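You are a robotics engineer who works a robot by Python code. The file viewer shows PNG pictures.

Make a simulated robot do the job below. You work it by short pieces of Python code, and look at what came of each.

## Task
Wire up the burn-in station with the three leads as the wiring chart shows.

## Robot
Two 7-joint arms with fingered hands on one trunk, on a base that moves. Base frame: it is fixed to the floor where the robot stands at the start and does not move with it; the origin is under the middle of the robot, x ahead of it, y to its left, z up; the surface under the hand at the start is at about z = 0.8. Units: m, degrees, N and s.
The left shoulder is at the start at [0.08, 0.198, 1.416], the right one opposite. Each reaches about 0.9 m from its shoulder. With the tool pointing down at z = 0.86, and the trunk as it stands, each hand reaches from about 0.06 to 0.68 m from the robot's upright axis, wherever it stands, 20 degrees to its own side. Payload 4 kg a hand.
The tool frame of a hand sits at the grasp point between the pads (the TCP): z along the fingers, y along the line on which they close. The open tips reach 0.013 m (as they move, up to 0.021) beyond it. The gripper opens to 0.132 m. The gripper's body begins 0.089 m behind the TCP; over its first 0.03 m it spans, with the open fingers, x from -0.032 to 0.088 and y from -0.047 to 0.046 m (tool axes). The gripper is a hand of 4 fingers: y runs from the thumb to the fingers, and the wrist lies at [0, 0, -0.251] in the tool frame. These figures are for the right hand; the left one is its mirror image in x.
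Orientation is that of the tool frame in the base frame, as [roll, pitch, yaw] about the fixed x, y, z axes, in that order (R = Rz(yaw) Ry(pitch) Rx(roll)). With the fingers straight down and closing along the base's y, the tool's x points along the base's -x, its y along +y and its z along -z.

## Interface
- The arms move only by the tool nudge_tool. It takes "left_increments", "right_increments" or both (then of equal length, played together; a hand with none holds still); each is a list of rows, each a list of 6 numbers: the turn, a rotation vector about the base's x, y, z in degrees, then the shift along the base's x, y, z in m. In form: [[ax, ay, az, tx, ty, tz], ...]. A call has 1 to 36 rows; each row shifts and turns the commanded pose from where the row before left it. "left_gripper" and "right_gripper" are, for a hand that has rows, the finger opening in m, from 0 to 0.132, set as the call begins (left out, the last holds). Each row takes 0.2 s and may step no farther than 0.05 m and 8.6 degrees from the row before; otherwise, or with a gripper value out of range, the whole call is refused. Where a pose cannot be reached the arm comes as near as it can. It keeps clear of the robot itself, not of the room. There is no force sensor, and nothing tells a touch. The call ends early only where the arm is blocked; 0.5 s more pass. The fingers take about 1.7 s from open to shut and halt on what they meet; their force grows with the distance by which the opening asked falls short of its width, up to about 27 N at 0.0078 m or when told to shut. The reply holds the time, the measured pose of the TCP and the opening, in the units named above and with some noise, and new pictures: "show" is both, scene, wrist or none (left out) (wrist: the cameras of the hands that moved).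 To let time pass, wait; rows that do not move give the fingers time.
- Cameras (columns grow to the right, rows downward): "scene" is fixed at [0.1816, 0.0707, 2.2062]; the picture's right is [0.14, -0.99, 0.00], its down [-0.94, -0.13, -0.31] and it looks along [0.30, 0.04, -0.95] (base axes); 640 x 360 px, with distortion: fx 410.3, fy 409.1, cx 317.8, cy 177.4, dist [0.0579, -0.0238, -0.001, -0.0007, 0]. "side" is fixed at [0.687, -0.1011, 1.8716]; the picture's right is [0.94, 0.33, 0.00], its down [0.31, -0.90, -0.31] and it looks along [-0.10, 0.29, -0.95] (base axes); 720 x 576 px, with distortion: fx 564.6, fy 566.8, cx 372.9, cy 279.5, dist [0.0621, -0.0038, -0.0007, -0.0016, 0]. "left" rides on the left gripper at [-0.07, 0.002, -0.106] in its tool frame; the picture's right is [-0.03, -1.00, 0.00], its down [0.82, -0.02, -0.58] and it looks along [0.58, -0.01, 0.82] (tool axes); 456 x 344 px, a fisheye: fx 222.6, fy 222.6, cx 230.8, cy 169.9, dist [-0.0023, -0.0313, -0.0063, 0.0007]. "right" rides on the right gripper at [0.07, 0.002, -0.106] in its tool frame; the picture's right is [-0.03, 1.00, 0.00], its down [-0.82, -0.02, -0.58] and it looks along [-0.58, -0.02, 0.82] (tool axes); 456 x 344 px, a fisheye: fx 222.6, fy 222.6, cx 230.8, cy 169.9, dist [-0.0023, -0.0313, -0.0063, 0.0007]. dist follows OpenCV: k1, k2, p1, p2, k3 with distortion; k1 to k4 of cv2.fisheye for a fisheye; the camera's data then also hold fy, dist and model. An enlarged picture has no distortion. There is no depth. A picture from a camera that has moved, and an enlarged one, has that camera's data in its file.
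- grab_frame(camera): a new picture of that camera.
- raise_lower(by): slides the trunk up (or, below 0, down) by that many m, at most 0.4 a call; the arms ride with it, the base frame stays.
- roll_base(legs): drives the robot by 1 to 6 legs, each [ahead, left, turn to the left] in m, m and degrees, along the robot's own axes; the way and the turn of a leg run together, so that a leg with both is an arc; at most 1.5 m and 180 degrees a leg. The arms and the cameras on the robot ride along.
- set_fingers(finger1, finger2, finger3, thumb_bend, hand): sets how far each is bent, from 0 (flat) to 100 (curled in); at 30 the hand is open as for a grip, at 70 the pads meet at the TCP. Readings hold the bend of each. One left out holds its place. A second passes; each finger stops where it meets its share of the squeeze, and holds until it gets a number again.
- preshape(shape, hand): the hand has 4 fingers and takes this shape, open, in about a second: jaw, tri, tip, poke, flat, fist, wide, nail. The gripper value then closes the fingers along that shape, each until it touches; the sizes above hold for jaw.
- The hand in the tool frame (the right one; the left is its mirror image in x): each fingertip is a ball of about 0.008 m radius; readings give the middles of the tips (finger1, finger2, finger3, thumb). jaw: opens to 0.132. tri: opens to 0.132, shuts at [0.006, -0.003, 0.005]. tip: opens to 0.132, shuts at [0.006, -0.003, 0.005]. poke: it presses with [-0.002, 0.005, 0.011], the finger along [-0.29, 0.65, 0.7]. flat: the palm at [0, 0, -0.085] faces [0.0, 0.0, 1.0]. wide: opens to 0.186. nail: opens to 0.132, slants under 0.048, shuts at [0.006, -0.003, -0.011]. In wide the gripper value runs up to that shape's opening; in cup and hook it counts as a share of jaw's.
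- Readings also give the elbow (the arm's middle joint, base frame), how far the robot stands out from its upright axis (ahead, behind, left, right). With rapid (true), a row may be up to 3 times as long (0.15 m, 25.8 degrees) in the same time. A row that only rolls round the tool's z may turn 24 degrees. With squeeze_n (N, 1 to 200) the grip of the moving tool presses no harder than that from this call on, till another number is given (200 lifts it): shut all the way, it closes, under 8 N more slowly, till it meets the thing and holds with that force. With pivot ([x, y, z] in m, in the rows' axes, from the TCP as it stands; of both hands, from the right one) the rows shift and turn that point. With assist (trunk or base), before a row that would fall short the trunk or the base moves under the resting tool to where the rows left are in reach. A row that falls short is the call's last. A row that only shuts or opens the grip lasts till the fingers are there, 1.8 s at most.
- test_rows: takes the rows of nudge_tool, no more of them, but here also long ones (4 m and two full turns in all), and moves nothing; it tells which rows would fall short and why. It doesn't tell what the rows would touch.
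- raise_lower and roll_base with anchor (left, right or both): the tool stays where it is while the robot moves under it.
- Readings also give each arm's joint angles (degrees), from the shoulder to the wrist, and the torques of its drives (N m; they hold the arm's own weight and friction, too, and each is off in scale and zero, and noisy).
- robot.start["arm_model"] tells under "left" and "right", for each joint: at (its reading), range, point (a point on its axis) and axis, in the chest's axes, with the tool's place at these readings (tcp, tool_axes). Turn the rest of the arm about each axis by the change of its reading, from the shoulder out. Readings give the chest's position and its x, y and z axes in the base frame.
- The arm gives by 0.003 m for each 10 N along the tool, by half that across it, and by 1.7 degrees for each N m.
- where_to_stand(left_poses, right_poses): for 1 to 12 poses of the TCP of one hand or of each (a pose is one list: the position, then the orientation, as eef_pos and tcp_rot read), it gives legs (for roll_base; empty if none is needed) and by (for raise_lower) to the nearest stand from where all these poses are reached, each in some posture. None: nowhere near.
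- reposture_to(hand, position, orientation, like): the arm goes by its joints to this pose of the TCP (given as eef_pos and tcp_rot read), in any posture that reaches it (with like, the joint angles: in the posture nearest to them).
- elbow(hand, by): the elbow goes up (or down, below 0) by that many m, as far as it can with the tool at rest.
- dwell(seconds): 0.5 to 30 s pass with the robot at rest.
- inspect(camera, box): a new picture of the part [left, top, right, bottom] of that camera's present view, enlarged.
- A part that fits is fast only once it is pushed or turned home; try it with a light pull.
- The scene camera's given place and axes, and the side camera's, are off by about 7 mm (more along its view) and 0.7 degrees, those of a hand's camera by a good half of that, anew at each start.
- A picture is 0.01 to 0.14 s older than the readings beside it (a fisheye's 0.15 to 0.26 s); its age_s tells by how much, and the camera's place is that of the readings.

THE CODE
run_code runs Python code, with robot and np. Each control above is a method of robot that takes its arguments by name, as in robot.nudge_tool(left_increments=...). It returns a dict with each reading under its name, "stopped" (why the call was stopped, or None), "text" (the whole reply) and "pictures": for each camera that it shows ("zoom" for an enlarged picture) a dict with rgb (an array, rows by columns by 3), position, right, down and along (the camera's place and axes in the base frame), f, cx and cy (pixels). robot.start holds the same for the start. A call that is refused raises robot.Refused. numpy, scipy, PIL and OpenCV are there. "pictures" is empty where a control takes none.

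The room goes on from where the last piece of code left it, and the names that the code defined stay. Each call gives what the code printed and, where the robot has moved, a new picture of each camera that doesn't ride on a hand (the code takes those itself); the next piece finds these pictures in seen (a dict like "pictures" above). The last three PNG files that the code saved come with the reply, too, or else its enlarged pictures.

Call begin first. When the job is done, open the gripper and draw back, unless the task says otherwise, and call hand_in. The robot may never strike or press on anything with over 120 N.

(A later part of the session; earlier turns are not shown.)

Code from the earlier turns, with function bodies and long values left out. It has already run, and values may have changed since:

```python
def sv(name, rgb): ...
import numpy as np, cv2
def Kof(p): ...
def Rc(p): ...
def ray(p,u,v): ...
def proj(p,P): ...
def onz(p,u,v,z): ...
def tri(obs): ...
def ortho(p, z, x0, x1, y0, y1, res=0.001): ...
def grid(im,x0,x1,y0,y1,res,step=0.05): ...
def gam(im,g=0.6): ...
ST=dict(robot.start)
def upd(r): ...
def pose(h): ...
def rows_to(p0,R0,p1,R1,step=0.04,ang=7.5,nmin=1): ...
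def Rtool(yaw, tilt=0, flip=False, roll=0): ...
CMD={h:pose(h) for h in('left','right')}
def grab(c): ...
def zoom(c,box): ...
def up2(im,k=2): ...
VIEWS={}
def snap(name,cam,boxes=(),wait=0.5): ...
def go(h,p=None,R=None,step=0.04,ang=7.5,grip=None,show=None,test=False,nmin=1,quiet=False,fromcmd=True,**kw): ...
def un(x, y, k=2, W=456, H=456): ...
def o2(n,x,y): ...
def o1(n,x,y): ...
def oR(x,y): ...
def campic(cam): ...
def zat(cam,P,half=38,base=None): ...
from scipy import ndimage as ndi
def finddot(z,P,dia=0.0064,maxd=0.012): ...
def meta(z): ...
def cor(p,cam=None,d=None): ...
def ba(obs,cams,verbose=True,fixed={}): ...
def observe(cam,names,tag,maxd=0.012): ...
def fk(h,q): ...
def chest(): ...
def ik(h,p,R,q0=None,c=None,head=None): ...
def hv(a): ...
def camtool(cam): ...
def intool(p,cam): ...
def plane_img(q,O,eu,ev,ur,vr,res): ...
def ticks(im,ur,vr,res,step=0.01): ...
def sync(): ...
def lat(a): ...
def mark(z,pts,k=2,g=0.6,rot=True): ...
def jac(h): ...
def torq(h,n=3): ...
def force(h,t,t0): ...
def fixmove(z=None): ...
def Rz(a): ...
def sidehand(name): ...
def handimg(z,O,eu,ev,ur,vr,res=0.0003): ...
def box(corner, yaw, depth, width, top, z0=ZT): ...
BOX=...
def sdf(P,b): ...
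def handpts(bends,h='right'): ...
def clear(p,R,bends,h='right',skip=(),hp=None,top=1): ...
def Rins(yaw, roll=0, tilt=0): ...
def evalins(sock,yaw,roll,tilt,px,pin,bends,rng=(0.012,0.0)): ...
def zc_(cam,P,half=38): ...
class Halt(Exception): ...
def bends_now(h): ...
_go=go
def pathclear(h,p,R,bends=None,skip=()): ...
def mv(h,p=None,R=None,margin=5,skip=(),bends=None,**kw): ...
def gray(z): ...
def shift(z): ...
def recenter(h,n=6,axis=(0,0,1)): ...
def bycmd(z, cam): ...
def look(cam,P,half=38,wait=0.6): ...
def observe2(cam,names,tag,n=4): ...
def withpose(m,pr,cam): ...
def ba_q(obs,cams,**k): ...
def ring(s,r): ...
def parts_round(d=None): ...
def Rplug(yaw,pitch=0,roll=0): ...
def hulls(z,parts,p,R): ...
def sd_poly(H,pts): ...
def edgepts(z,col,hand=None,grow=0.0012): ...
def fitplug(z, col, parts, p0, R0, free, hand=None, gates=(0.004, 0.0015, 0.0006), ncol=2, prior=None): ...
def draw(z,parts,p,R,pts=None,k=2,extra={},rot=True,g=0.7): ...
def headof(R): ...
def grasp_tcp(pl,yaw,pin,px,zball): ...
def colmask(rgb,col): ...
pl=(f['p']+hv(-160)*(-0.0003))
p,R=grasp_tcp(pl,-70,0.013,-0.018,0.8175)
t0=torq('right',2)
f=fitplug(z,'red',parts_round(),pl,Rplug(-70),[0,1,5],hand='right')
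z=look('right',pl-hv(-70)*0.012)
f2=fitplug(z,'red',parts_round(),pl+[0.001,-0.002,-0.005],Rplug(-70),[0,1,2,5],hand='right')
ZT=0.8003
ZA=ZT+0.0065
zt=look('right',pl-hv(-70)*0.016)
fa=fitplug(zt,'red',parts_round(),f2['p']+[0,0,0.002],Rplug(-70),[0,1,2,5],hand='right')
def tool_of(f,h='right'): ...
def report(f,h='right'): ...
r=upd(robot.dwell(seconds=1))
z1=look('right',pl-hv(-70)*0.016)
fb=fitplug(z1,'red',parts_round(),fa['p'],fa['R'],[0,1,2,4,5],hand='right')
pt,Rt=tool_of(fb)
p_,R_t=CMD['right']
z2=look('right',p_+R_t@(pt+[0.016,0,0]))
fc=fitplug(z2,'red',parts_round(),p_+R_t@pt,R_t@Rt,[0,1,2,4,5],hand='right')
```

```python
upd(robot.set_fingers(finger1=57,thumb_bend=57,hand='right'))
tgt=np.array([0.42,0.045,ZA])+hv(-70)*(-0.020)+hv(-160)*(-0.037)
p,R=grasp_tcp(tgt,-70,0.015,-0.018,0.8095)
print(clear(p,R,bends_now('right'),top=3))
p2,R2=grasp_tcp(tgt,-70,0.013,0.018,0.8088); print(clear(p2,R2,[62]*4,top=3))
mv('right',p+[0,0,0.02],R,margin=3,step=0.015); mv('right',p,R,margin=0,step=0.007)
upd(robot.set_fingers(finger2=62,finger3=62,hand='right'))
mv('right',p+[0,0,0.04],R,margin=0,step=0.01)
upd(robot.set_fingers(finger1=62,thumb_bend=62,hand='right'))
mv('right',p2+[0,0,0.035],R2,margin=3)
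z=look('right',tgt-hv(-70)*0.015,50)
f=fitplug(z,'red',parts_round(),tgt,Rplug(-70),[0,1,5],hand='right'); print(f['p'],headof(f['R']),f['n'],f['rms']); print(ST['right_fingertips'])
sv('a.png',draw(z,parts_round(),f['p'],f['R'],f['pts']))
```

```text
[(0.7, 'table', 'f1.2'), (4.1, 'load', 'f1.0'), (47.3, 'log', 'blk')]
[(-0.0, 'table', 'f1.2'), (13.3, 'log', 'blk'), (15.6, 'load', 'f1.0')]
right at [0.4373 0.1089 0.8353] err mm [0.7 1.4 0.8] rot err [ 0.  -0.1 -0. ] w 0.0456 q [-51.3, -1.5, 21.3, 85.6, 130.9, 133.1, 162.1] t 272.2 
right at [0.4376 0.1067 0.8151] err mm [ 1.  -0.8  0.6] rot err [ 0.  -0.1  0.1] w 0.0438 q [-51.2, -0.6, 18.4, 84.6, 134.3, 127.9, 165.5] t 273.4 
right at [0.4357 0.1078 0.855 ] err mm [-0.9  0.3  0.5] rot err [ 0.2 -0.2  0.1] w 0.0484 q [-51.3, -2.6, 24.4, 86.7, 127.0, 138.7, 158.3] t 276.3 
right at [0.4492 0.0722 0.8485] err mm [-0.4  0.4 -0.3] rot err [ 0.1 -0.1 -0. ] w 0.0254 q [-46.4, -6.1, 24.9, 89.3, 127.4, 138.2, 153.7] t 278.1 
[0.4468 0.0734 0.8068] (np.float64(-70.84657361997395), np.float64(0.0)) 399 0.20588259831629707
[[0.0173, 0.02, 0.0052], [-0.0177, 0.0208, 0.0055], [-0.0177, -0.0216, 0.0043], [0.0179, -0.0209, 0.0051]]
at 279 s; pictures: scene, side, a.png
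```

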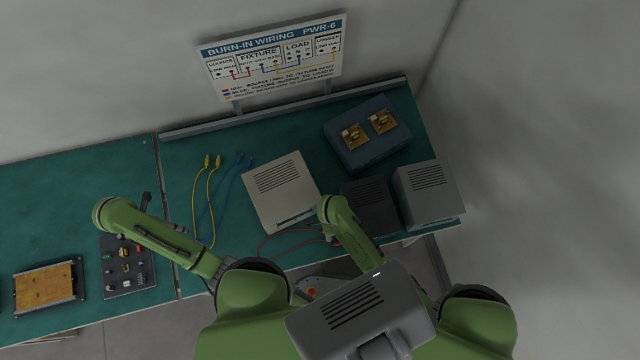

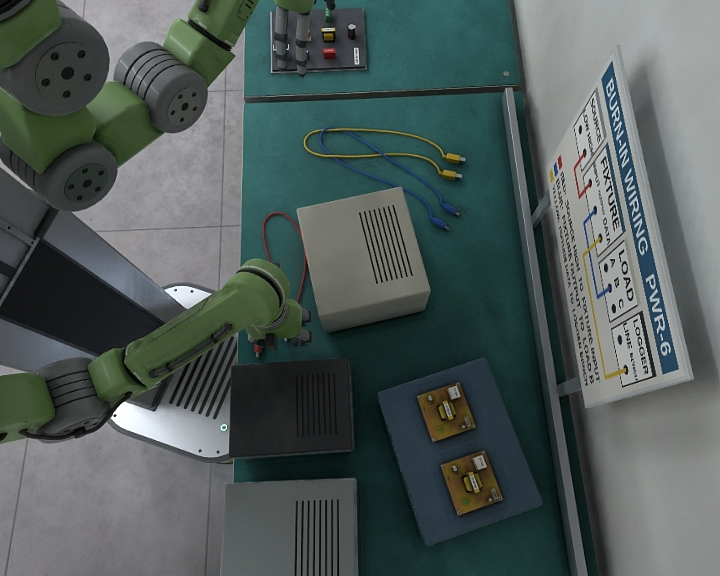

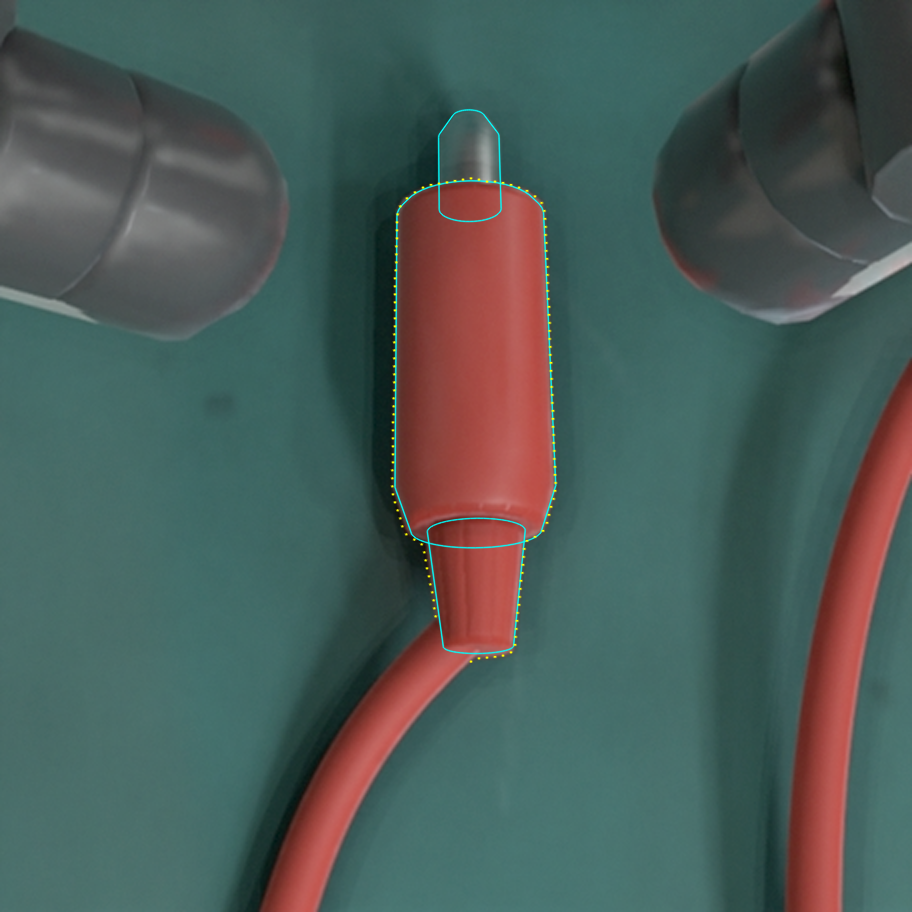

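```python
RD=dict(L=0.028,Lt=0.009)
def parts_round(d=None):
    d=d or RD; L=d['L']
    return [np.vstack([ring(0,0.0059),ring(-0.0006,0.0065),ring(-L+0.004,0.0065),ring(-L+0.0003,0.0054),ring(-L,0.005)]),
            np.vstack([ring(-L,0.004),ring(-L-0.0082,0.0029),ring(-L-0.0084,0.0026)]),
            np.vstack([ring(0,0.00275),ring(d['Lt']-0.002,0.00275),ring(d['Lt'],0.0015)])]
_edge0=edgepts
def edgepts(z,col,hand=None,grow=0.0012):
    pts=_edge0(z,col,hand,grow); a=np.asarray(z['rgb']).astype(np.float32)
    m=cv2.GaussianBlur(np.clip(colmask(z['rgb'],col),0,2),(0,0),2); gx=cv2.Sobel(m,cv2.CV_32F,1,0); gy=cv2.Sobel(m,cv2.CV_32F,0,1)
    S=lambda im,P: ndi.map_coordinates(im,[P[...,1],P[...,0]],order=1,mode='nearest')
    nrm=-np.stack([S(gx,pts),S(gy,pts)],1); nrm/=np.linalg.norm(nrm,axis=1,keepdims=True)+1e-9
    ts=np.arange(-3.5,3.51,0.25); a=cv2.GaussianBlur(a,(0,0),0.8)
    prof=np.stack([S(a[...,c],pts[:,None]+ts[None,:,None]*nrm[:,None]) for c in range(3)],2)
    gr=np.linalg.norm(prof[:,4:]-prof[:,:-4],axis=2); tc=ts[2:-2]
    w=np.clip(gr-0.7*gr.max(1,keepdims=True),0,None); t=(w*tc).sum(1)/(w.sum(1)+1e-9)
    return pts+t[:,None]*nrm
f=fitplug(z,'red',parts_round(),f['p'],f['R'],[0,1,5],hand='right'); print(f['p'],headof(f['R']),f['n'],f['rms'])
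g=fitplug(z,'red',parts_round(),f['p'],f['R'],[0,1,2,4,5],hand='right'); print(g['p'],headof(g['R']),g['n'],g['rms'])
yw=headof(f['R'])[0]
p,R=grasp_tcp(f['p'],yw,0.013,0.018,0.8088)
mv('right',p+[0,0,0.01],R,margin=3,step=0.012); mv('right',p,R,margin=-1,step=0.005)
z0_=look('right',f['p']-hv(yw)*0.015,44)
fa=fitplug(z0_,'red',parts_round(),f['p'],f['R'],[0,1,5],hand='right'); report(fa)
fa2=fitplug(z0_,'red',parts_round(),fa['p'],fa['R'],[0,1,2,4,5],hand='right'); report(fa2)
r=upd(robot.set_fingers(finger1=70,thumb_bend=70,hand='right')); r=upd(robot.dwell(seconds=0.5)); print(r['right_fingertips'],r['right_bend'])
HP=tool_of(fa)
_go('right',CMD['right'][0]+[0,0,0.03],step=0.006,quiet=True)
def inhand(col,parts,h='right',half=44,free=[0,1,2,4,5],off=-0.012,prior=None,wait=0.6):
    p_,R_=CMD[h]; P=p_+R_@HP[0]; RR=R_@HP[1]; z=look(h,P+RR[:,0]*off,half,wait)
    f=fitplug(z,col,parts,P,RR,free,hand=h,prior=prior); report(f,h); return z,f
z2,fc=inhand('red',parts_round()); HP=tool_of(fc)
sv('a.png',np.concatenate([draw(z0_,parts_round(),fa['p'],fa['R'],fa['pts'],k=1.5),draw(z2,parts_round(),fc['p'],fc['R'],fc['pts'],k=1.5)],1))
```

```text
[0.4469 0.0733 0.8068] (np.float64(-71.1528404043862), np.float64(0.0)) 401 0.1035974893751461
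[0.4469 0.0732 0.8069] (np.float64(-71.09477379550384), np.float64(2.740730050823934)) 401 0.10019501104066922
right at [0.4488 0.0687 0.8241] err mm [0.3 0.1 0.3] rot err [-0.2  0.3  0.2] w 0.0254 q [-46.0, -5.1, 20.8, 88.5, 131.8, 131.8, 158.8] t 279.7 
right at [0.4491 0.0692 0.8151] err mm [0.6 0.6 1.3] rot err [-0.2  0.3  0.2] w 0.0249 q [-46.1, -4.7, 19.4, 88.1, 133.5, 129.2, 160.5] t 280.5 
  in tool: front mm [ 5.94 -0.07  7.  ] axis [-1.    -0.003 -0.   ] pitch(up+) 0.0 n 602 rms 0.15
  in tool: front mm [ 5.59 -0.08  8.03] axis [-1.    -0.002 -0.012] pitch(up+) 0.7 n 597 rms 0.09
[[0.0186, 0.0163, 0.0072], [-0.0177, 0.0208, 0.0055], [-0.0177, -0.0216, 0.0043], [0.0176, -0.0052, 0.0045]] [64.0, 62.0, 62.0, 70.0]
  in tool: front mm [ 5.82  1.3  38.87] axis [-0.992 -0.037  0.118] pitch(up+) -6.8 n 338 rms 0.14
at 285 s; pictures: scene, side, a.png
```

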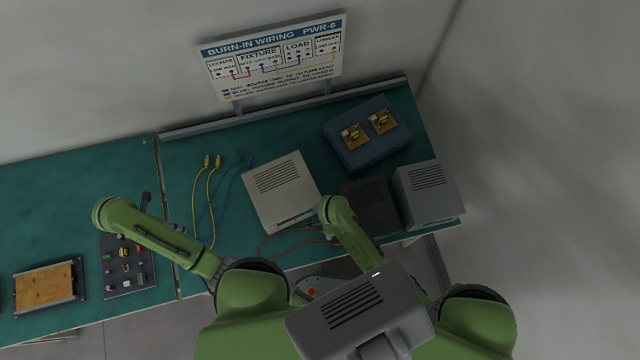

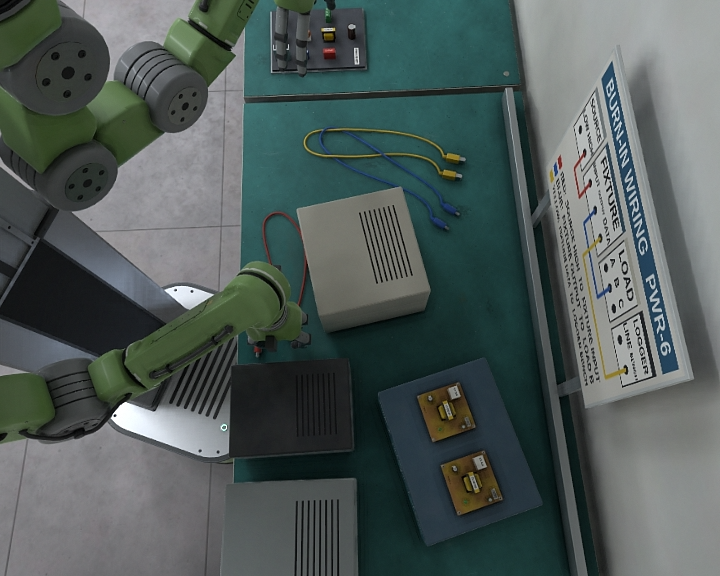

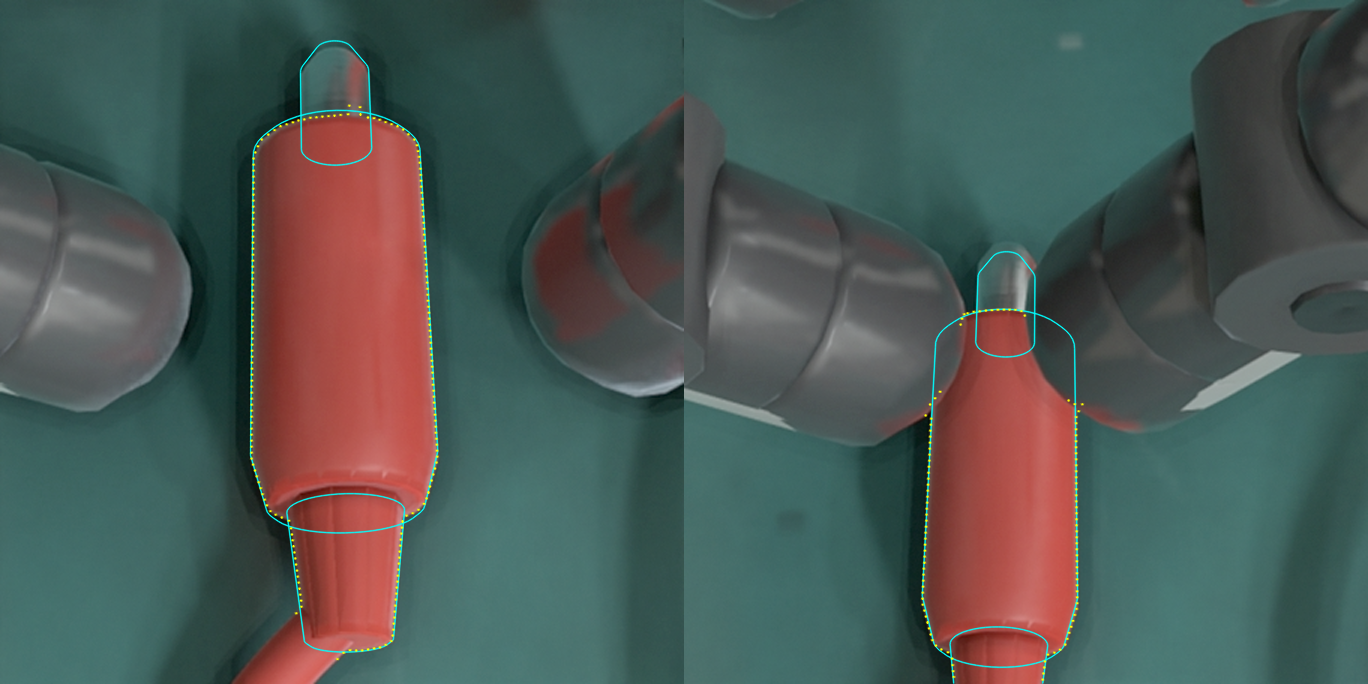

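```python
print(ST['right_fingertips'],ST['right_bend'])
upd(robot.set_fingers(finger1=62,thumb_bend=62,hand='right'))
z=look('right',f['p']-hv(yw)*0.015,44)
f=fitplug(z,'red',parts_round(),f['p']+hv(yw+90)*0.001,Rplug(yw-1),[0,1,5],hand='right'); print(f['p'],headof(f['R']),f['n'],f['rms']); yw=headof(f['R'])[0]
p,R=grasp_tcp(f['p'],yw,0.013,0.018,0.8088)
mv('right',p+[0,0,0.01],R,margin=3,step=0.012); t0=torq('right',2); mv('right',p,R,margin=-1,step=0.005); print(force('right',torq('right',2),t0),ST['right_fingertips'])
ims=[]
for b in [65,67]:
    r=upd(robot.set_fingers(finger1=b,thumb_bend=b,hand='right')); F=force('right',torq('right',1),t0); print(b,ST['right_fingertips'],ST['right_bend'],F,ST['right_eef_pos'])
    z=look('right',f['p']-hv(yw)*0.015,44); fa=fitplug(z,'red',parts_round(),f['p'],f['R'],[0,1,2,4,5],hand='right'); report(fa); ims.append(draw(z,parts_round(),fa['p'],fa['R'],None,k=1.5))
sv('a.png',np.concatenate(ims,1))
```

```text
[[0.018, 0.0115, 0.0065], [-0.0177, 0.0208, 0.0055], [-0.0177, -0.0216, 0.0043], [0.0191, -0.0081, 0.0046]] [67.0, 62.0, 62.0, 70.0]
[0.4478 0.0745 0.8068] (np.float64(-73.52269945318923), np.float64(0.0)) 488 0.12240371309727234
right at [0.4492 0.0707 0.8231] err mm [ 0.   1.  -0.7] rot err [-0.1 -0.  -0.1] w 0.0267 q [-46.2, -4.7, 20.2, 88.9, 131.9, 131.6, 161.6] t 287.4 
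right at [0.4482 0.0721 0.815 ] err mm [-1.   2.4  1.2] rot err [-0.1 -0.  -0.1] w 0.0267 q [-46.2, -4.1, 18.8, 88.3, 133.4, 129.2, 163.2] t 289.9 
[ 0.0382  0.2224 -0.3499] [[0.0179, 0.0215, 0.005], [-0.0177, 0.0208, 0.0055], [-0.0177, -0.0216, 0.0043], [0.018, -0.0214, 0.0048]]
65 [[0.0181, 0.0177, 0.0046], [-0.0177, 0.0208, 0.0055], [-0.0177, -0.0216, 0.0043], [0.018, -0.016, 0.0052]] [65.0, 62.0, 62.0, 65.0] [ 0.229   0.4068 -0.5977] [0.4481, 0.0721, 0.815]
  in tool: front mm [4.44 0.32 8.51] axis [-1.     0.003 -0.008] pitch(up+) 0.5 n 587 rms 0.09
67 [[0.0181, 0.0131, 0.0057], [-0.0177, 0.0208, 0.0055], [-0.0177, -0.0216, 0.0043], [0.0184, -0.0127, 0.0049]] [67.0, 62.0, 62.0, 67.0] [ 0.0528  0.3129 -0.4796] [0.4481, 0.0721, 0.8151]
  in tool: front mm [4.42 0.2  8.76] axis [-1.     0.004 -0.005] pitch(up+) 0.3 n 471 rms 0.11
at 295 s; pictures: scene, side, a.png
```

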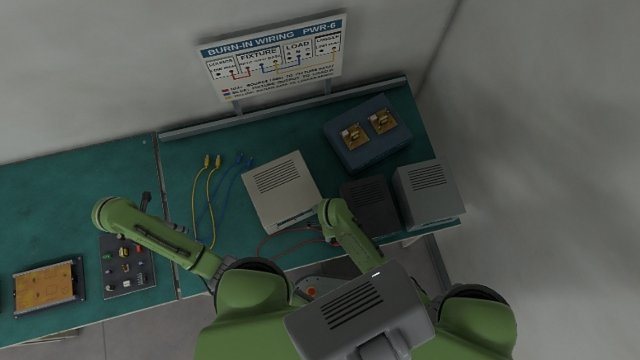

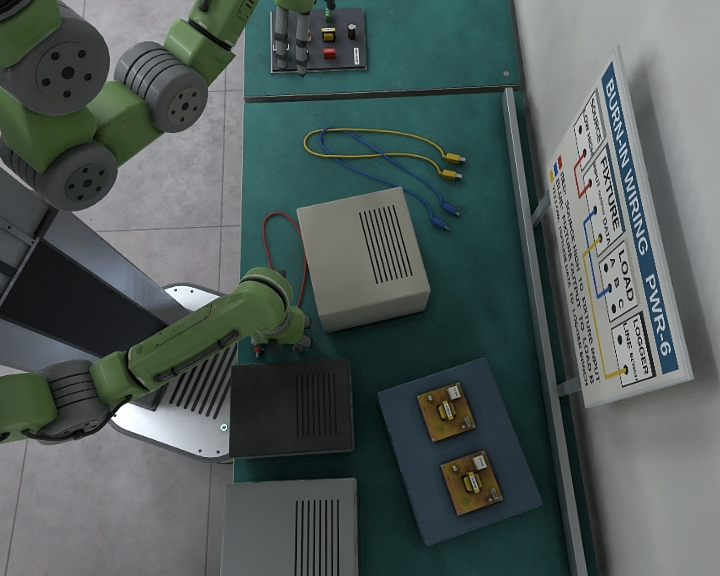

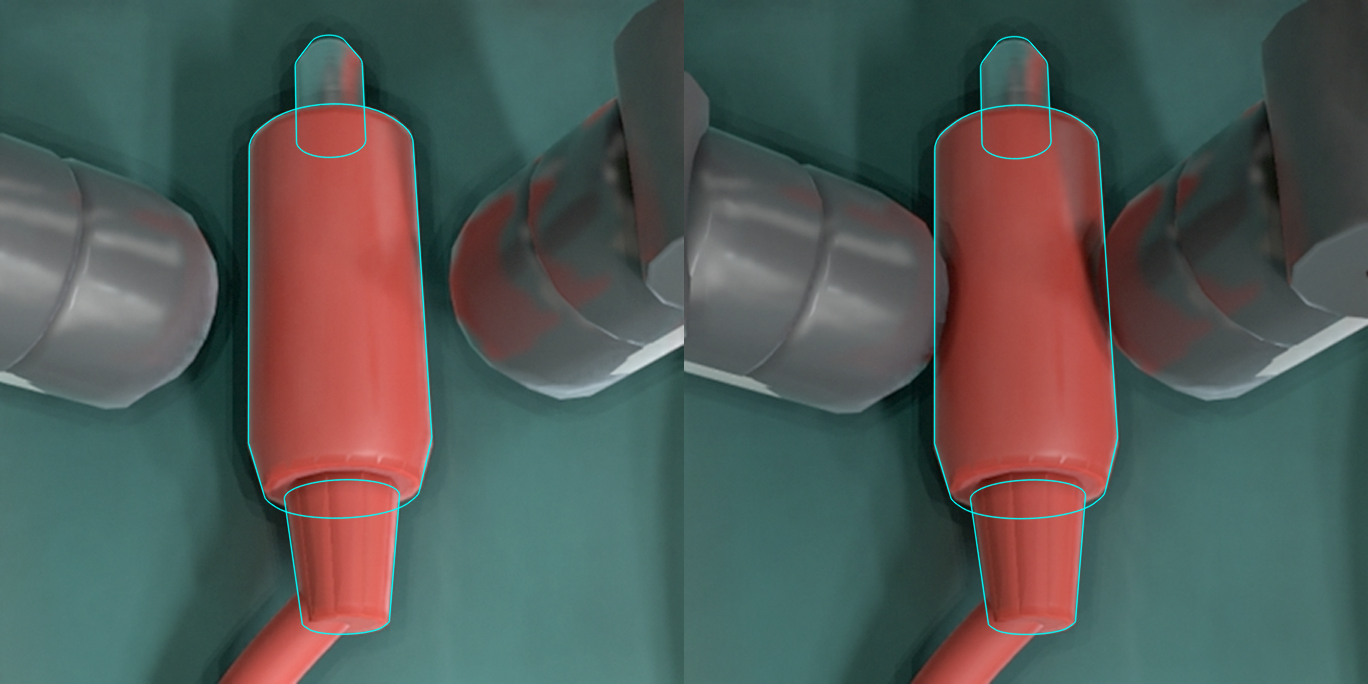

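```python
upd(robot.set_fingers(finger1=65,thumb_bend=65,hand='right'))
for i in range(1,8):
    _go('right',p-[0,0,0.0012*i],quiet=True); F=force('right',torq('right',1),t0); print(i,np.round(F,1),ST['right_eef_pos'],np.array(ST['right_fingertips'])[:,2])
    if F[2]<-2.5: break
ims=[]
for b in [67,70]:
    r=upd(robot.set_fingers(finger1=b,thumb_bend=b,hand='right')); F=force('right',torq('right',1),t0); print(b,ST['right_fingertips'],ST['right_bend'],F,ST['right_eef_pos'])
    z=look('right',f['p']-hv(yw)*0.015,44); fa=fitplug(z,'red',parts_round(),f['p']-[0,0,0.002],f['R'],[0,1,2,4,5],hand='right'); report(fa); ims.append(draw(z,parts_round(),fa['p'],fa['R'],None,k=1.5))
sv('a.png',np.concatenate(ims,1))
```

```text
1 [-0.5 -0.8 -0.1] [0.4489, 0.0715, 0.8139] [0.0057 0.0055 0.0043 0.0048]
2 [-0.9  2.  -4.3] [0.4511, 0.0719, 0.8148] [0.0057 0.0055 0.0043 0.0048]
67 [[0.0175, 0.0125, 0.0048], [-0.018, 0.0209, 0.0052], [-0.0182, -0.0213, 0.0061], [0.0183, -0.0163, 0.0055]] [68.0, 62.0, 62.0, 66.0] [-3.1193 -2.9615 -1.5981] [0.4511, 0.0715, 0.8154]
  in tool: front mm [4.29 1.57 7.59] axis [-0.999 -0.048  0.003] pitch(up+) -0.2 n 473 rms 0.13
70 [[0.0181, 0.0133, 0.0074], [-0.018, 0.0209, 0.0052], [-0.0183, -0.0207, 0.0055], [0.0179, -0.009, 0.0021]] [67.0, 62.0, 62.0, 67.0] [ 0.4018 -0.936  -4.4737] [0.4489, 0.0722, 0.8165]
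  in tool: front mm [3.58 1.56 7.54] axis [-0.997 -0.016 -0.072] pitch(up+) 4.1 n 427 rms 0.15
at 303 s; pictures: scene, side, a.png
```

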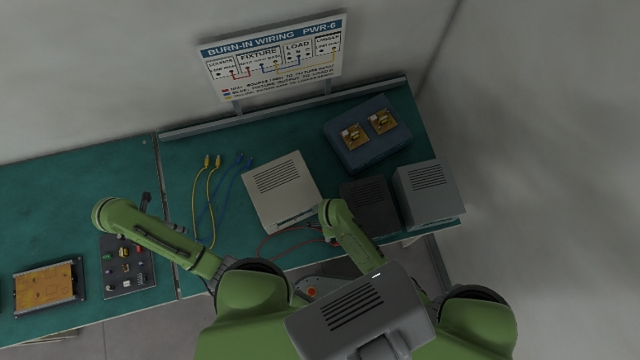

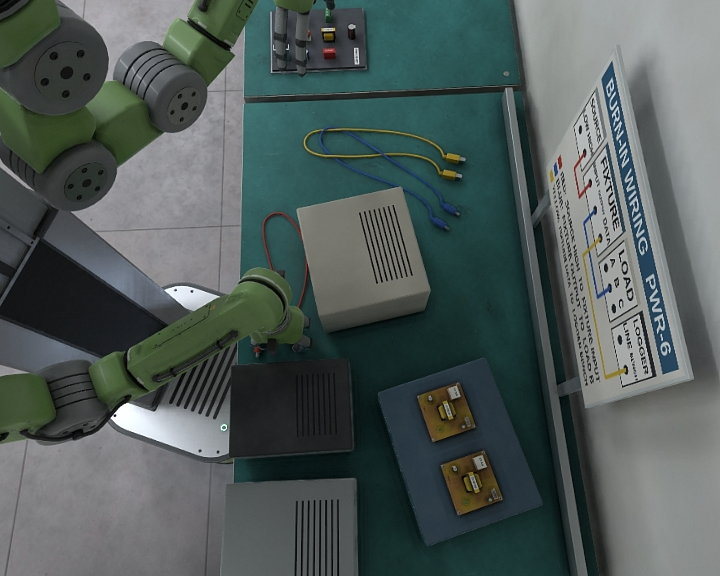

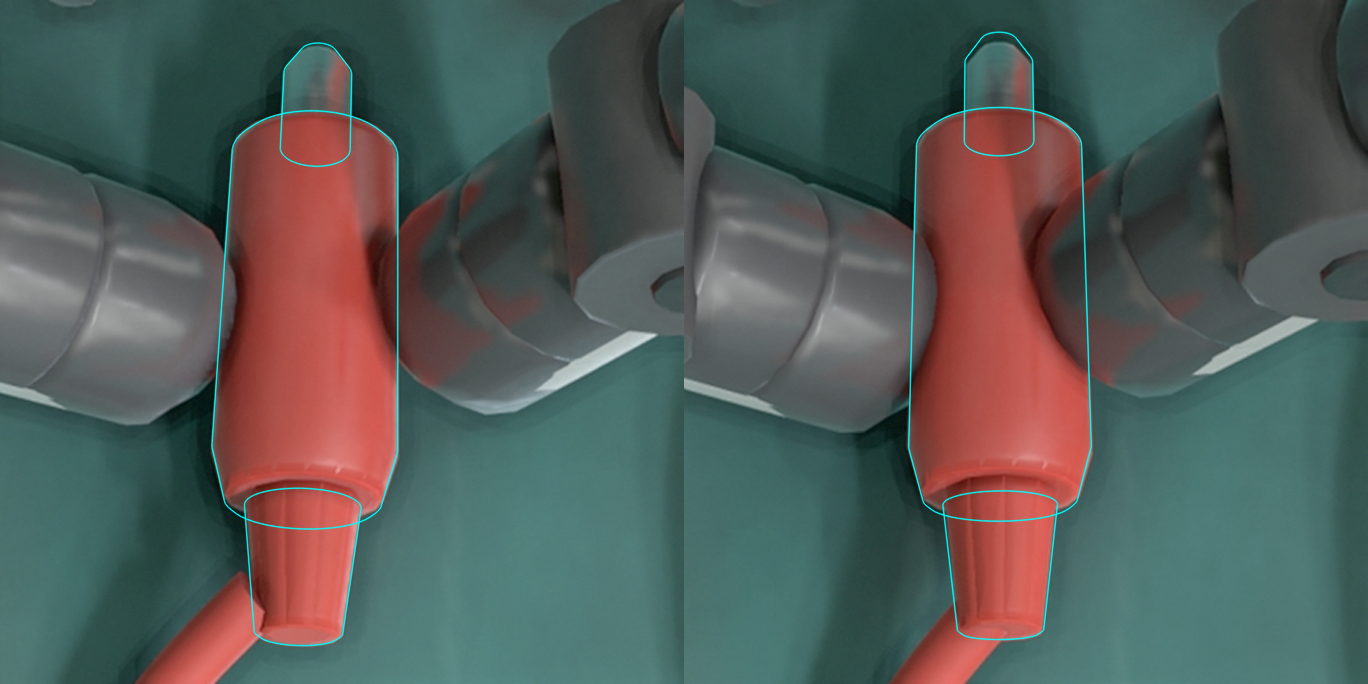

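```python
HP=tool_of(fa)
for dz in [0.006,0.012]:
    _go('right',CMD['right'][0]+[0,0,dz],step=0.003,quiet=True)
    z2,fc=inhand('red',parts_round()); print(ST['right_fingertips'],ST['right_bend'])
sv('a.png',draw(z2,parts_round(),fc['p'],fc['R'],fc['pts'],k=1.5))
```

```text
in tool: front mm [0.96 7.89 6.98] axis [-0.215  0.959 -0.182] pitch(up+) 10.5 n 69 rms 0.28
[[0.0174, 0.0035, 0.0042], [-0.018, 0.0209, 0.0052], [-0.0183, -0.0207, 0.0055], [0.0178, -0.0087, 0.0064]] [72.0, 62.0, 62.0, 69.0]
  in tool: front mm [ 3.32 -1.57 16.87] axis [-0.885  0.05  -0.463] pitch(up+) 27.6 n 36 rms 0.35
[[0.0174, 0.0035, 0.0042], [-0.018, 0.0209, 0.0052], [-0.0183, -0.0207, 0.0055], [0.0178, -0.0087, 0.0064]] [72.0, 62.0, 62.0, 69.0]
at 307 s; pictures: scene, side, a.png
```

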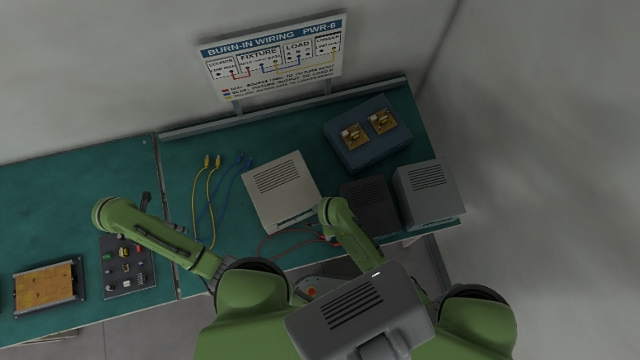

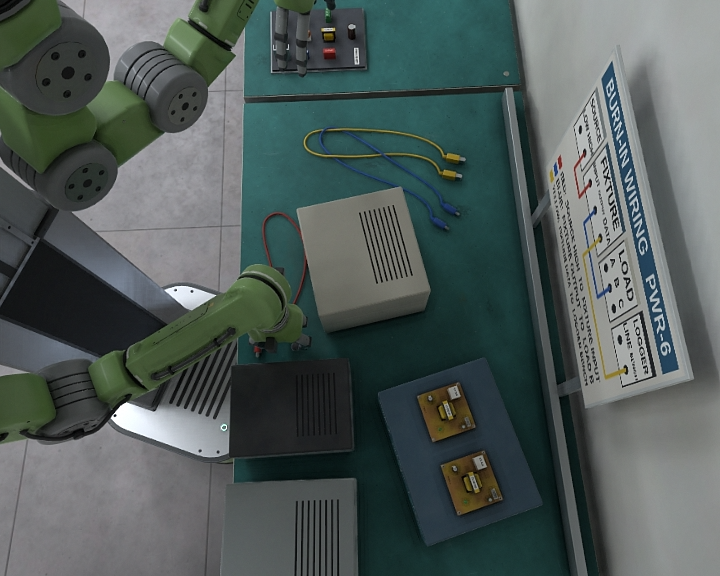

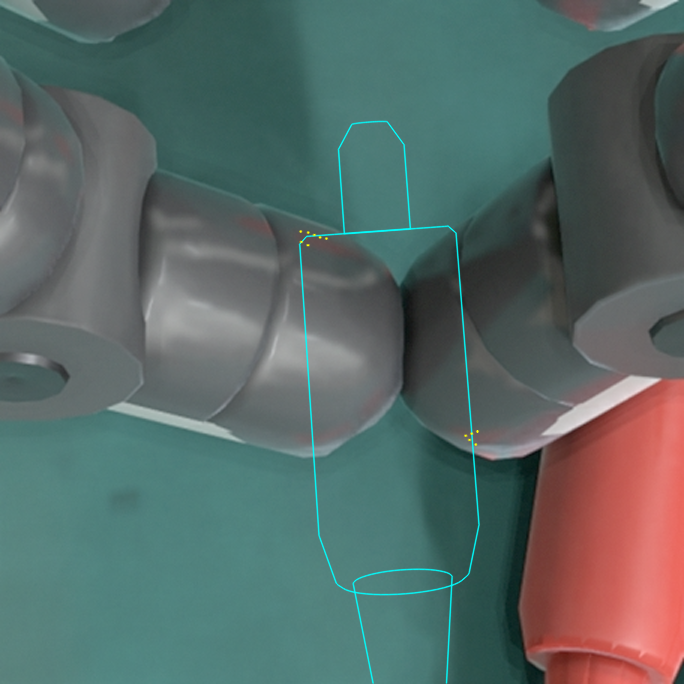

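```python
mv('right',CMD['right'][0]+[0,0,0.03],margin=3)
upd(robot.set_fingers(finger1=61,thumb_bend=61,finger2=61,finger3=61,hand='right'))
z=look('right',f['p']+lat(yw)*0.018-hv(yw)*0.015,70)
def topview(z,c,yaw,ru=(-0.06,0.05),rv=(-0.05,0.05),res=0.00015,zz=None):
    O=np.array([c[0],c[1],ZA if zz is None else zz]); im=plane_img(z,O,lat(yaw),-hv(yaw),rv,ru,res); return ticks(gam(im,0.7),rv,ru,res,0.01)
sv('a.png',topview(z,f['p'],yw,(-0.05,0.07),(-0.04,0.07)))
```

```text
right at [0.4489 0.0711 0.8599] err mm [-0.3  1.4  0.5] rot err [-0.1 -0.   0.2] w 0.0002 q [-46.3, -6.5, 26.2, 90.4, 124.4, 142.0, 154.2] t 307.5
at 309 s; pictures: scene, side, a.png
```

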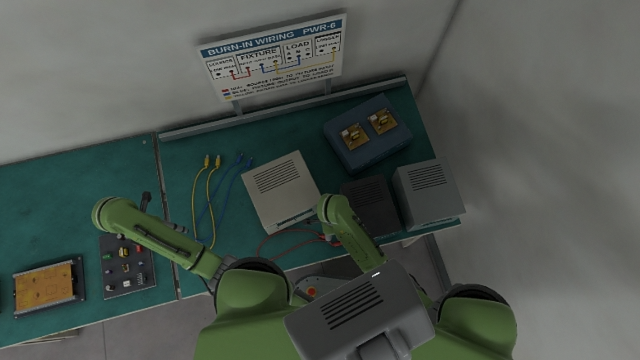

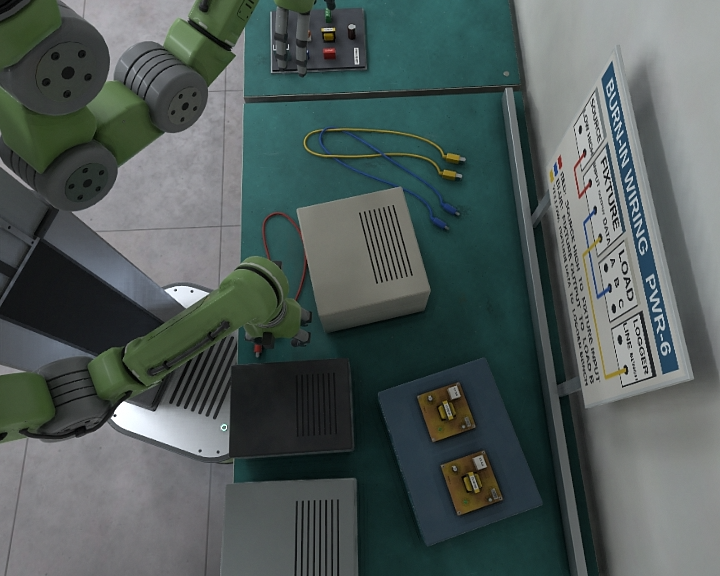

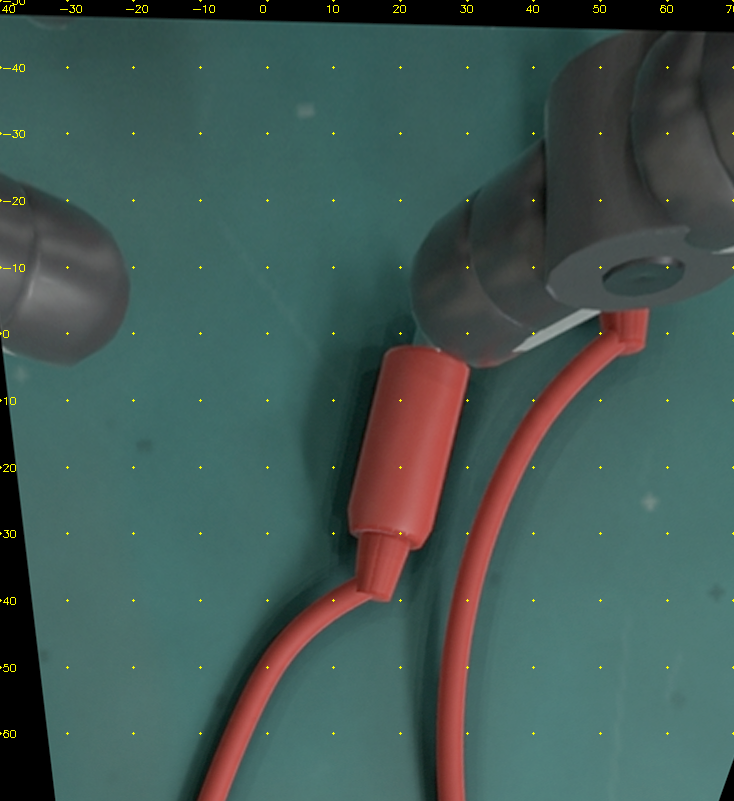

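```python
g=fitplug(z,'red',parts_round(),f['p']+lat(yw)*0.024-hv(yw)*0.003,Rplug(yw-12),[0,1,5],hand='right'); print(g['p'],headof(g['R']),g['n'],g['rms'])
G=g['p']-g['R'][:,0]*0.014; G[2]=0.8125; R=Rtool(-73); p=G-R@[0.018,0,0.005]
upd(robot.set_fingers(finger1=63,thumb_bend=63,finger2=63,finger3=63,hand='right'))
mv('right',p+[0,0,0.025],R); mv('right',p,R,margin=1,step=0.006)
upd(robot.set_fingers(finger1=66.5,thumb_bend=66.5,hand='right')); print(ST['right_fingertips'])
mv('right',p-lat(-73)*0.026,Rtool(-66),margin=1,step=0.005)
upd(robot.set_fingers(finger1=62,thumb_bend=62,hand='right'))
mv('right',CMD['right'][0]+[0,0,0.03],margin=1,step=0.01)
z=look('right',G-lat(-73)*0.026,70)
sv('a.png',topview(z,f['p'],yw,(-0.05,0.07),(-0.04,0.07)))
```

```text
[0.4236 0.0716 0.8068] (np.float64(-86.87923881656062), np.float64(0.0)) 225 0.09672190384508658
right at [0.4272 0.0696 0.8459] err mm [-0.9  1.3  3.4] rot err [-0.1 -0.1  0.1] w 0.0238 q [-48.6, -8.5, 23.7, 93.0, 126.9, 138.7, 158.5] t 310.5 
right at [0.429  0.0707 0.8191] err mm [0.9 2.4 1.6] rot err [-0.1 -0.   0.1] w 0.0238 q [-48.5, -6.8, 19.3, 91.6, 132.0, 131.4, 163.6] t 311.9 
[[0.0182, 0.0152, 0.0048], [-0.0179, 0.0197, 0.005], [-0.0181, -0.0206, 0.0045], [0.018, -0.0156, 0.0051]]
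right at [0.4528 0.0771 0.8187] err mm [-0.1  1.2  1.2] rot err [-0.1  0.3  0.2] w 0.0145 q [-46.2, -2.9, 19.2, 87.1, 133.0, 130.2, 155.0] t 314.3 
right at [0.4519 0.0779 0.8491] err mm [-1.   2.   1.6] rot err [-0.1  0.2  0.2] w 0.027 q [-46.4, -4.3, 23.8, 88.6, 127.3, 138.4, 149.6] t 316.4
at 317 s; pictures: scene, side, a.png
```

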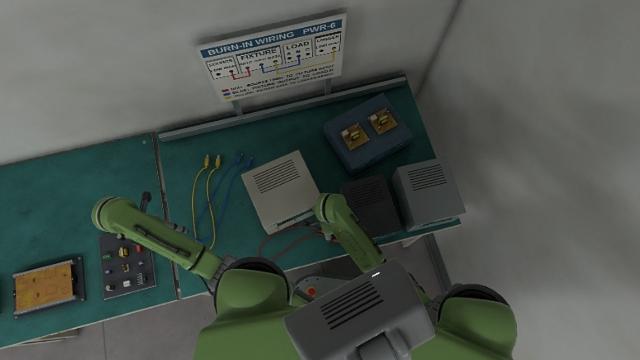

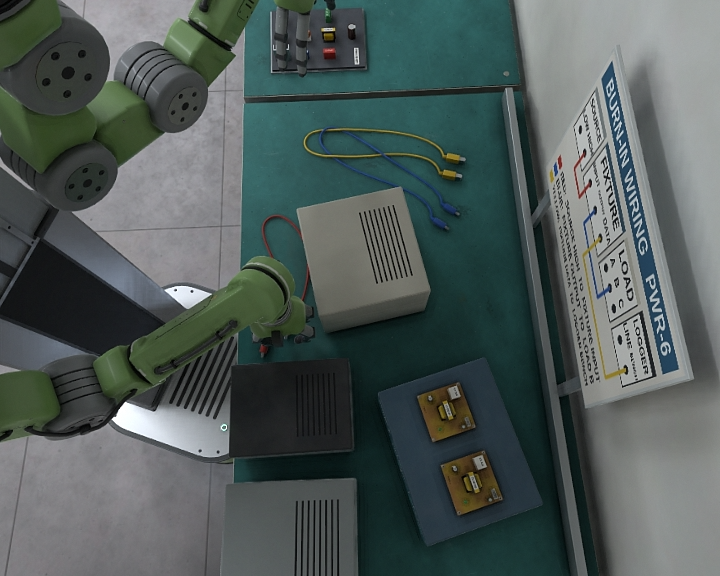

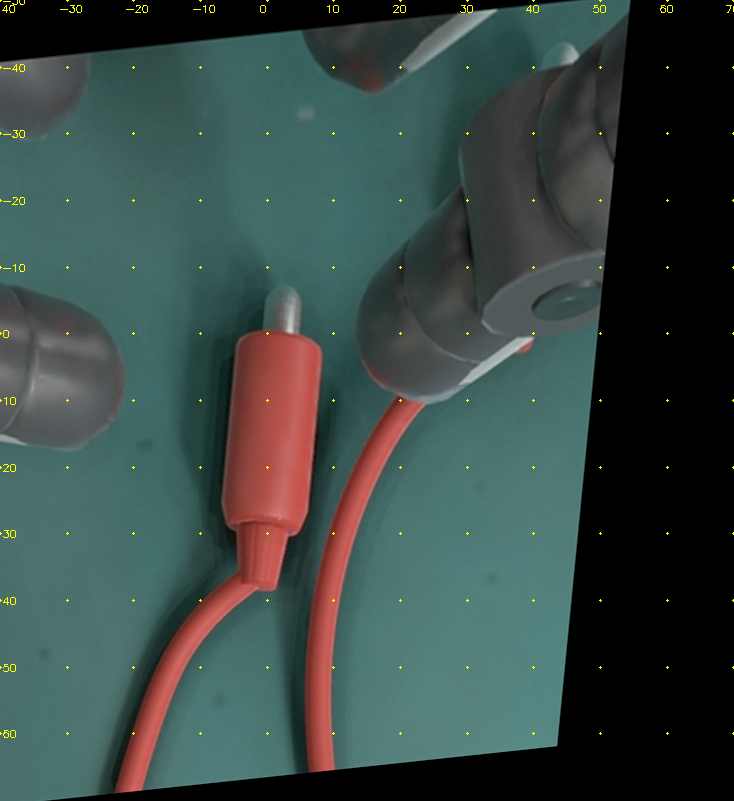

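```python
O=np.array([f['p'][0],f['p'][1],0]); 
tip2=O+lat(yw)*(-0.004)-hv(yw)*0.055; tip2[2]=0.8098
R=Rtool(-73); ft=np.array(ST['right_fingertips']); p=tip2-R@[-0.018,ft[1,1],0.005]
print(clear(p,R,bends_now('right'),top=3))
mv('right',p+[0,0,0.025],R); 
z=look('right',tip2-hv(yw)*0.02,80); sv('a.png',topview(z,f['p'],yw,(-0.02,0.12),(-0.06,0.07),0.0002))
mv('right',p,R,margin=0,step=0.006)
mv('right',p+lat(yw)*0.026,R,margin=0,step=0.005)
mv('right',p+lat(yw)*0.022+[0,0,0.03],R,margin=0,step=0.01)
mv('right',O+[0,0,0.88]-hv(yw)*0.01,R)
z=look('right',f['p']+lat(yw)*0.02,80); sv('b.png',topview(z,f['p'],yw,(-0.05,0.07),(-0.04,0.09)))
```

```text
[(1.0, 'table', 'f1.2'), (10.5, 'load', 'f1.0'), (85.8, 'log', 'blk')]
right at [0.4111 0.1413 0.8417] err mm [-0.8  1.5  1.9] rot err [0.1 0.3 0.4] w 0.027 q [-56.8, 2.1, 18.8, 85.5, 129.9, 135.1, 169.2] t 318.0 
right at [0.412  0.141  0.8159] err mm [0.1 1.2 1.1] rot err [ 0.1 -0.1  0.3] w 0.027 q [-56.9, 3.4, 14.8, 85.4, 133.1, 129.9, 172.7] t 320.0 
NOTE ['right hand out of reach, approached as far as the arm can: row 4 (row 4: joint 7 at its end (1 is at the shoulder); short by 0.004 m and 0.0 degrees)']
right at [0.3986 0.1369 0.8169] err mm [11.6  4.4  2.1] rot err [ 0.1 -0.1  0.3] w 0.027 q [-58.1, 5.0, 8.0, 91.9, 131.7, 132.0, 172.5] t 321.2 BAD
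Traceback (most recent call last):
  File "code47", line 9, in <module>
    mv('right',p+lat(yw)*0.026,R,margin=0,step=0.005)
    ~~^^^^^^^^^^^^^^^^^^^^^^^^^^^^^^^^^^^^^^^^^^^^^^^
  File "code29", line 15, in mv
    if r['bad']: raise Halt('move fell short')
                 ^^^^^^^^^^^^^^^^^^^^^^^^^^^^^
Halt: move fell short
at 321 s; pictures: scene, side, a.png
```

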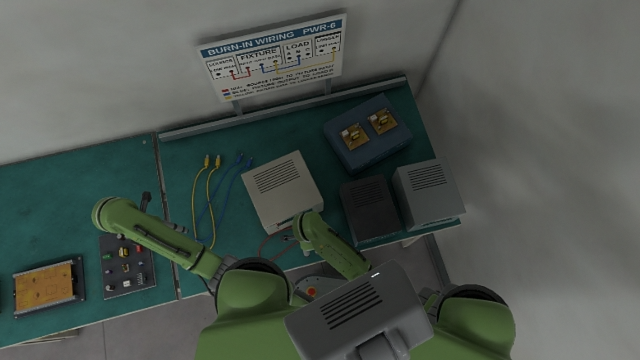

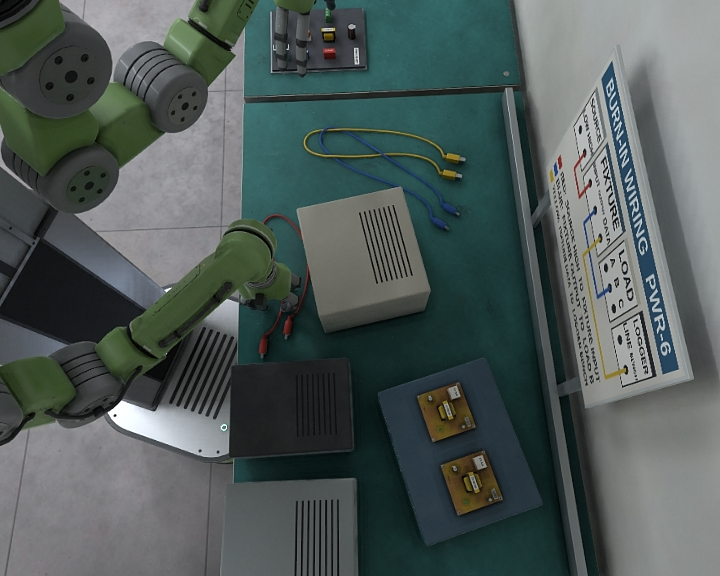

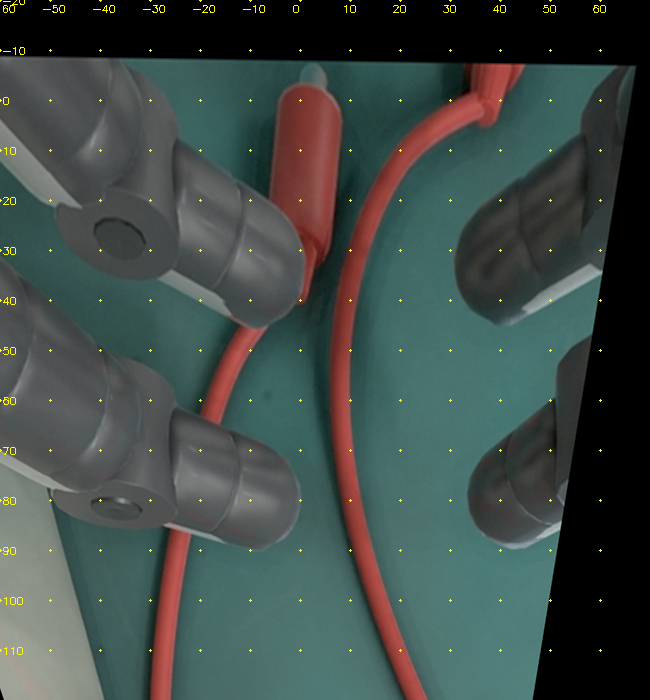

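```python
p=CMD['right'][0]
_go('right',p+lat(yw)*0.008,Rtool(-64),step=0.004)
_go('right',CMD['right'][0]+[0,0,0.03],step=0.01)
mv('right',O+[0,0,0.88]-hv(yw)*0.01,Rtool(-66)); recenter('right',10)
z=look('right',f['p']+lat(yw)*0.02,80); sv('b.png',topview(z,f['p'],yw,(-0.05,0.07),(-0.04,0.09)))
```

```text
right at [0.3905 0.1364 0.8162] err mm [-0.4  1.8 -0.7] rot err [ 0.1  0.2 -0.2] w 0.027 q [-59.0, 3.7, 9.0, 92.5, 131.3, 132.7, 164.3] t 322.1 
right at [0.3907 0.1355 0.8451] err mm [-0.2  0.9 -1.8] rot err [ 0.1 -0.  -0.1] w 0.027 q [-58.9, 2.5, 13.2, 94.1, 125.0, 141.6, 157.9] t 323.5 
right at [0.4453 0.085  0.8811] err mm [0.4 0.9 1.1] rot err [-0.1  0.3 -0.3] w 0.0271 q [-48.0, 1.4, 16.6, 97.9, 112.1, 157.2, 136.2] t 324.6 
recenter [0.6 0.7 0.6] [-0.37  0.24 -0.3 ] sd [0.6 0.5 0.6]
at 331 s; pictures: scene, side, b.png
```

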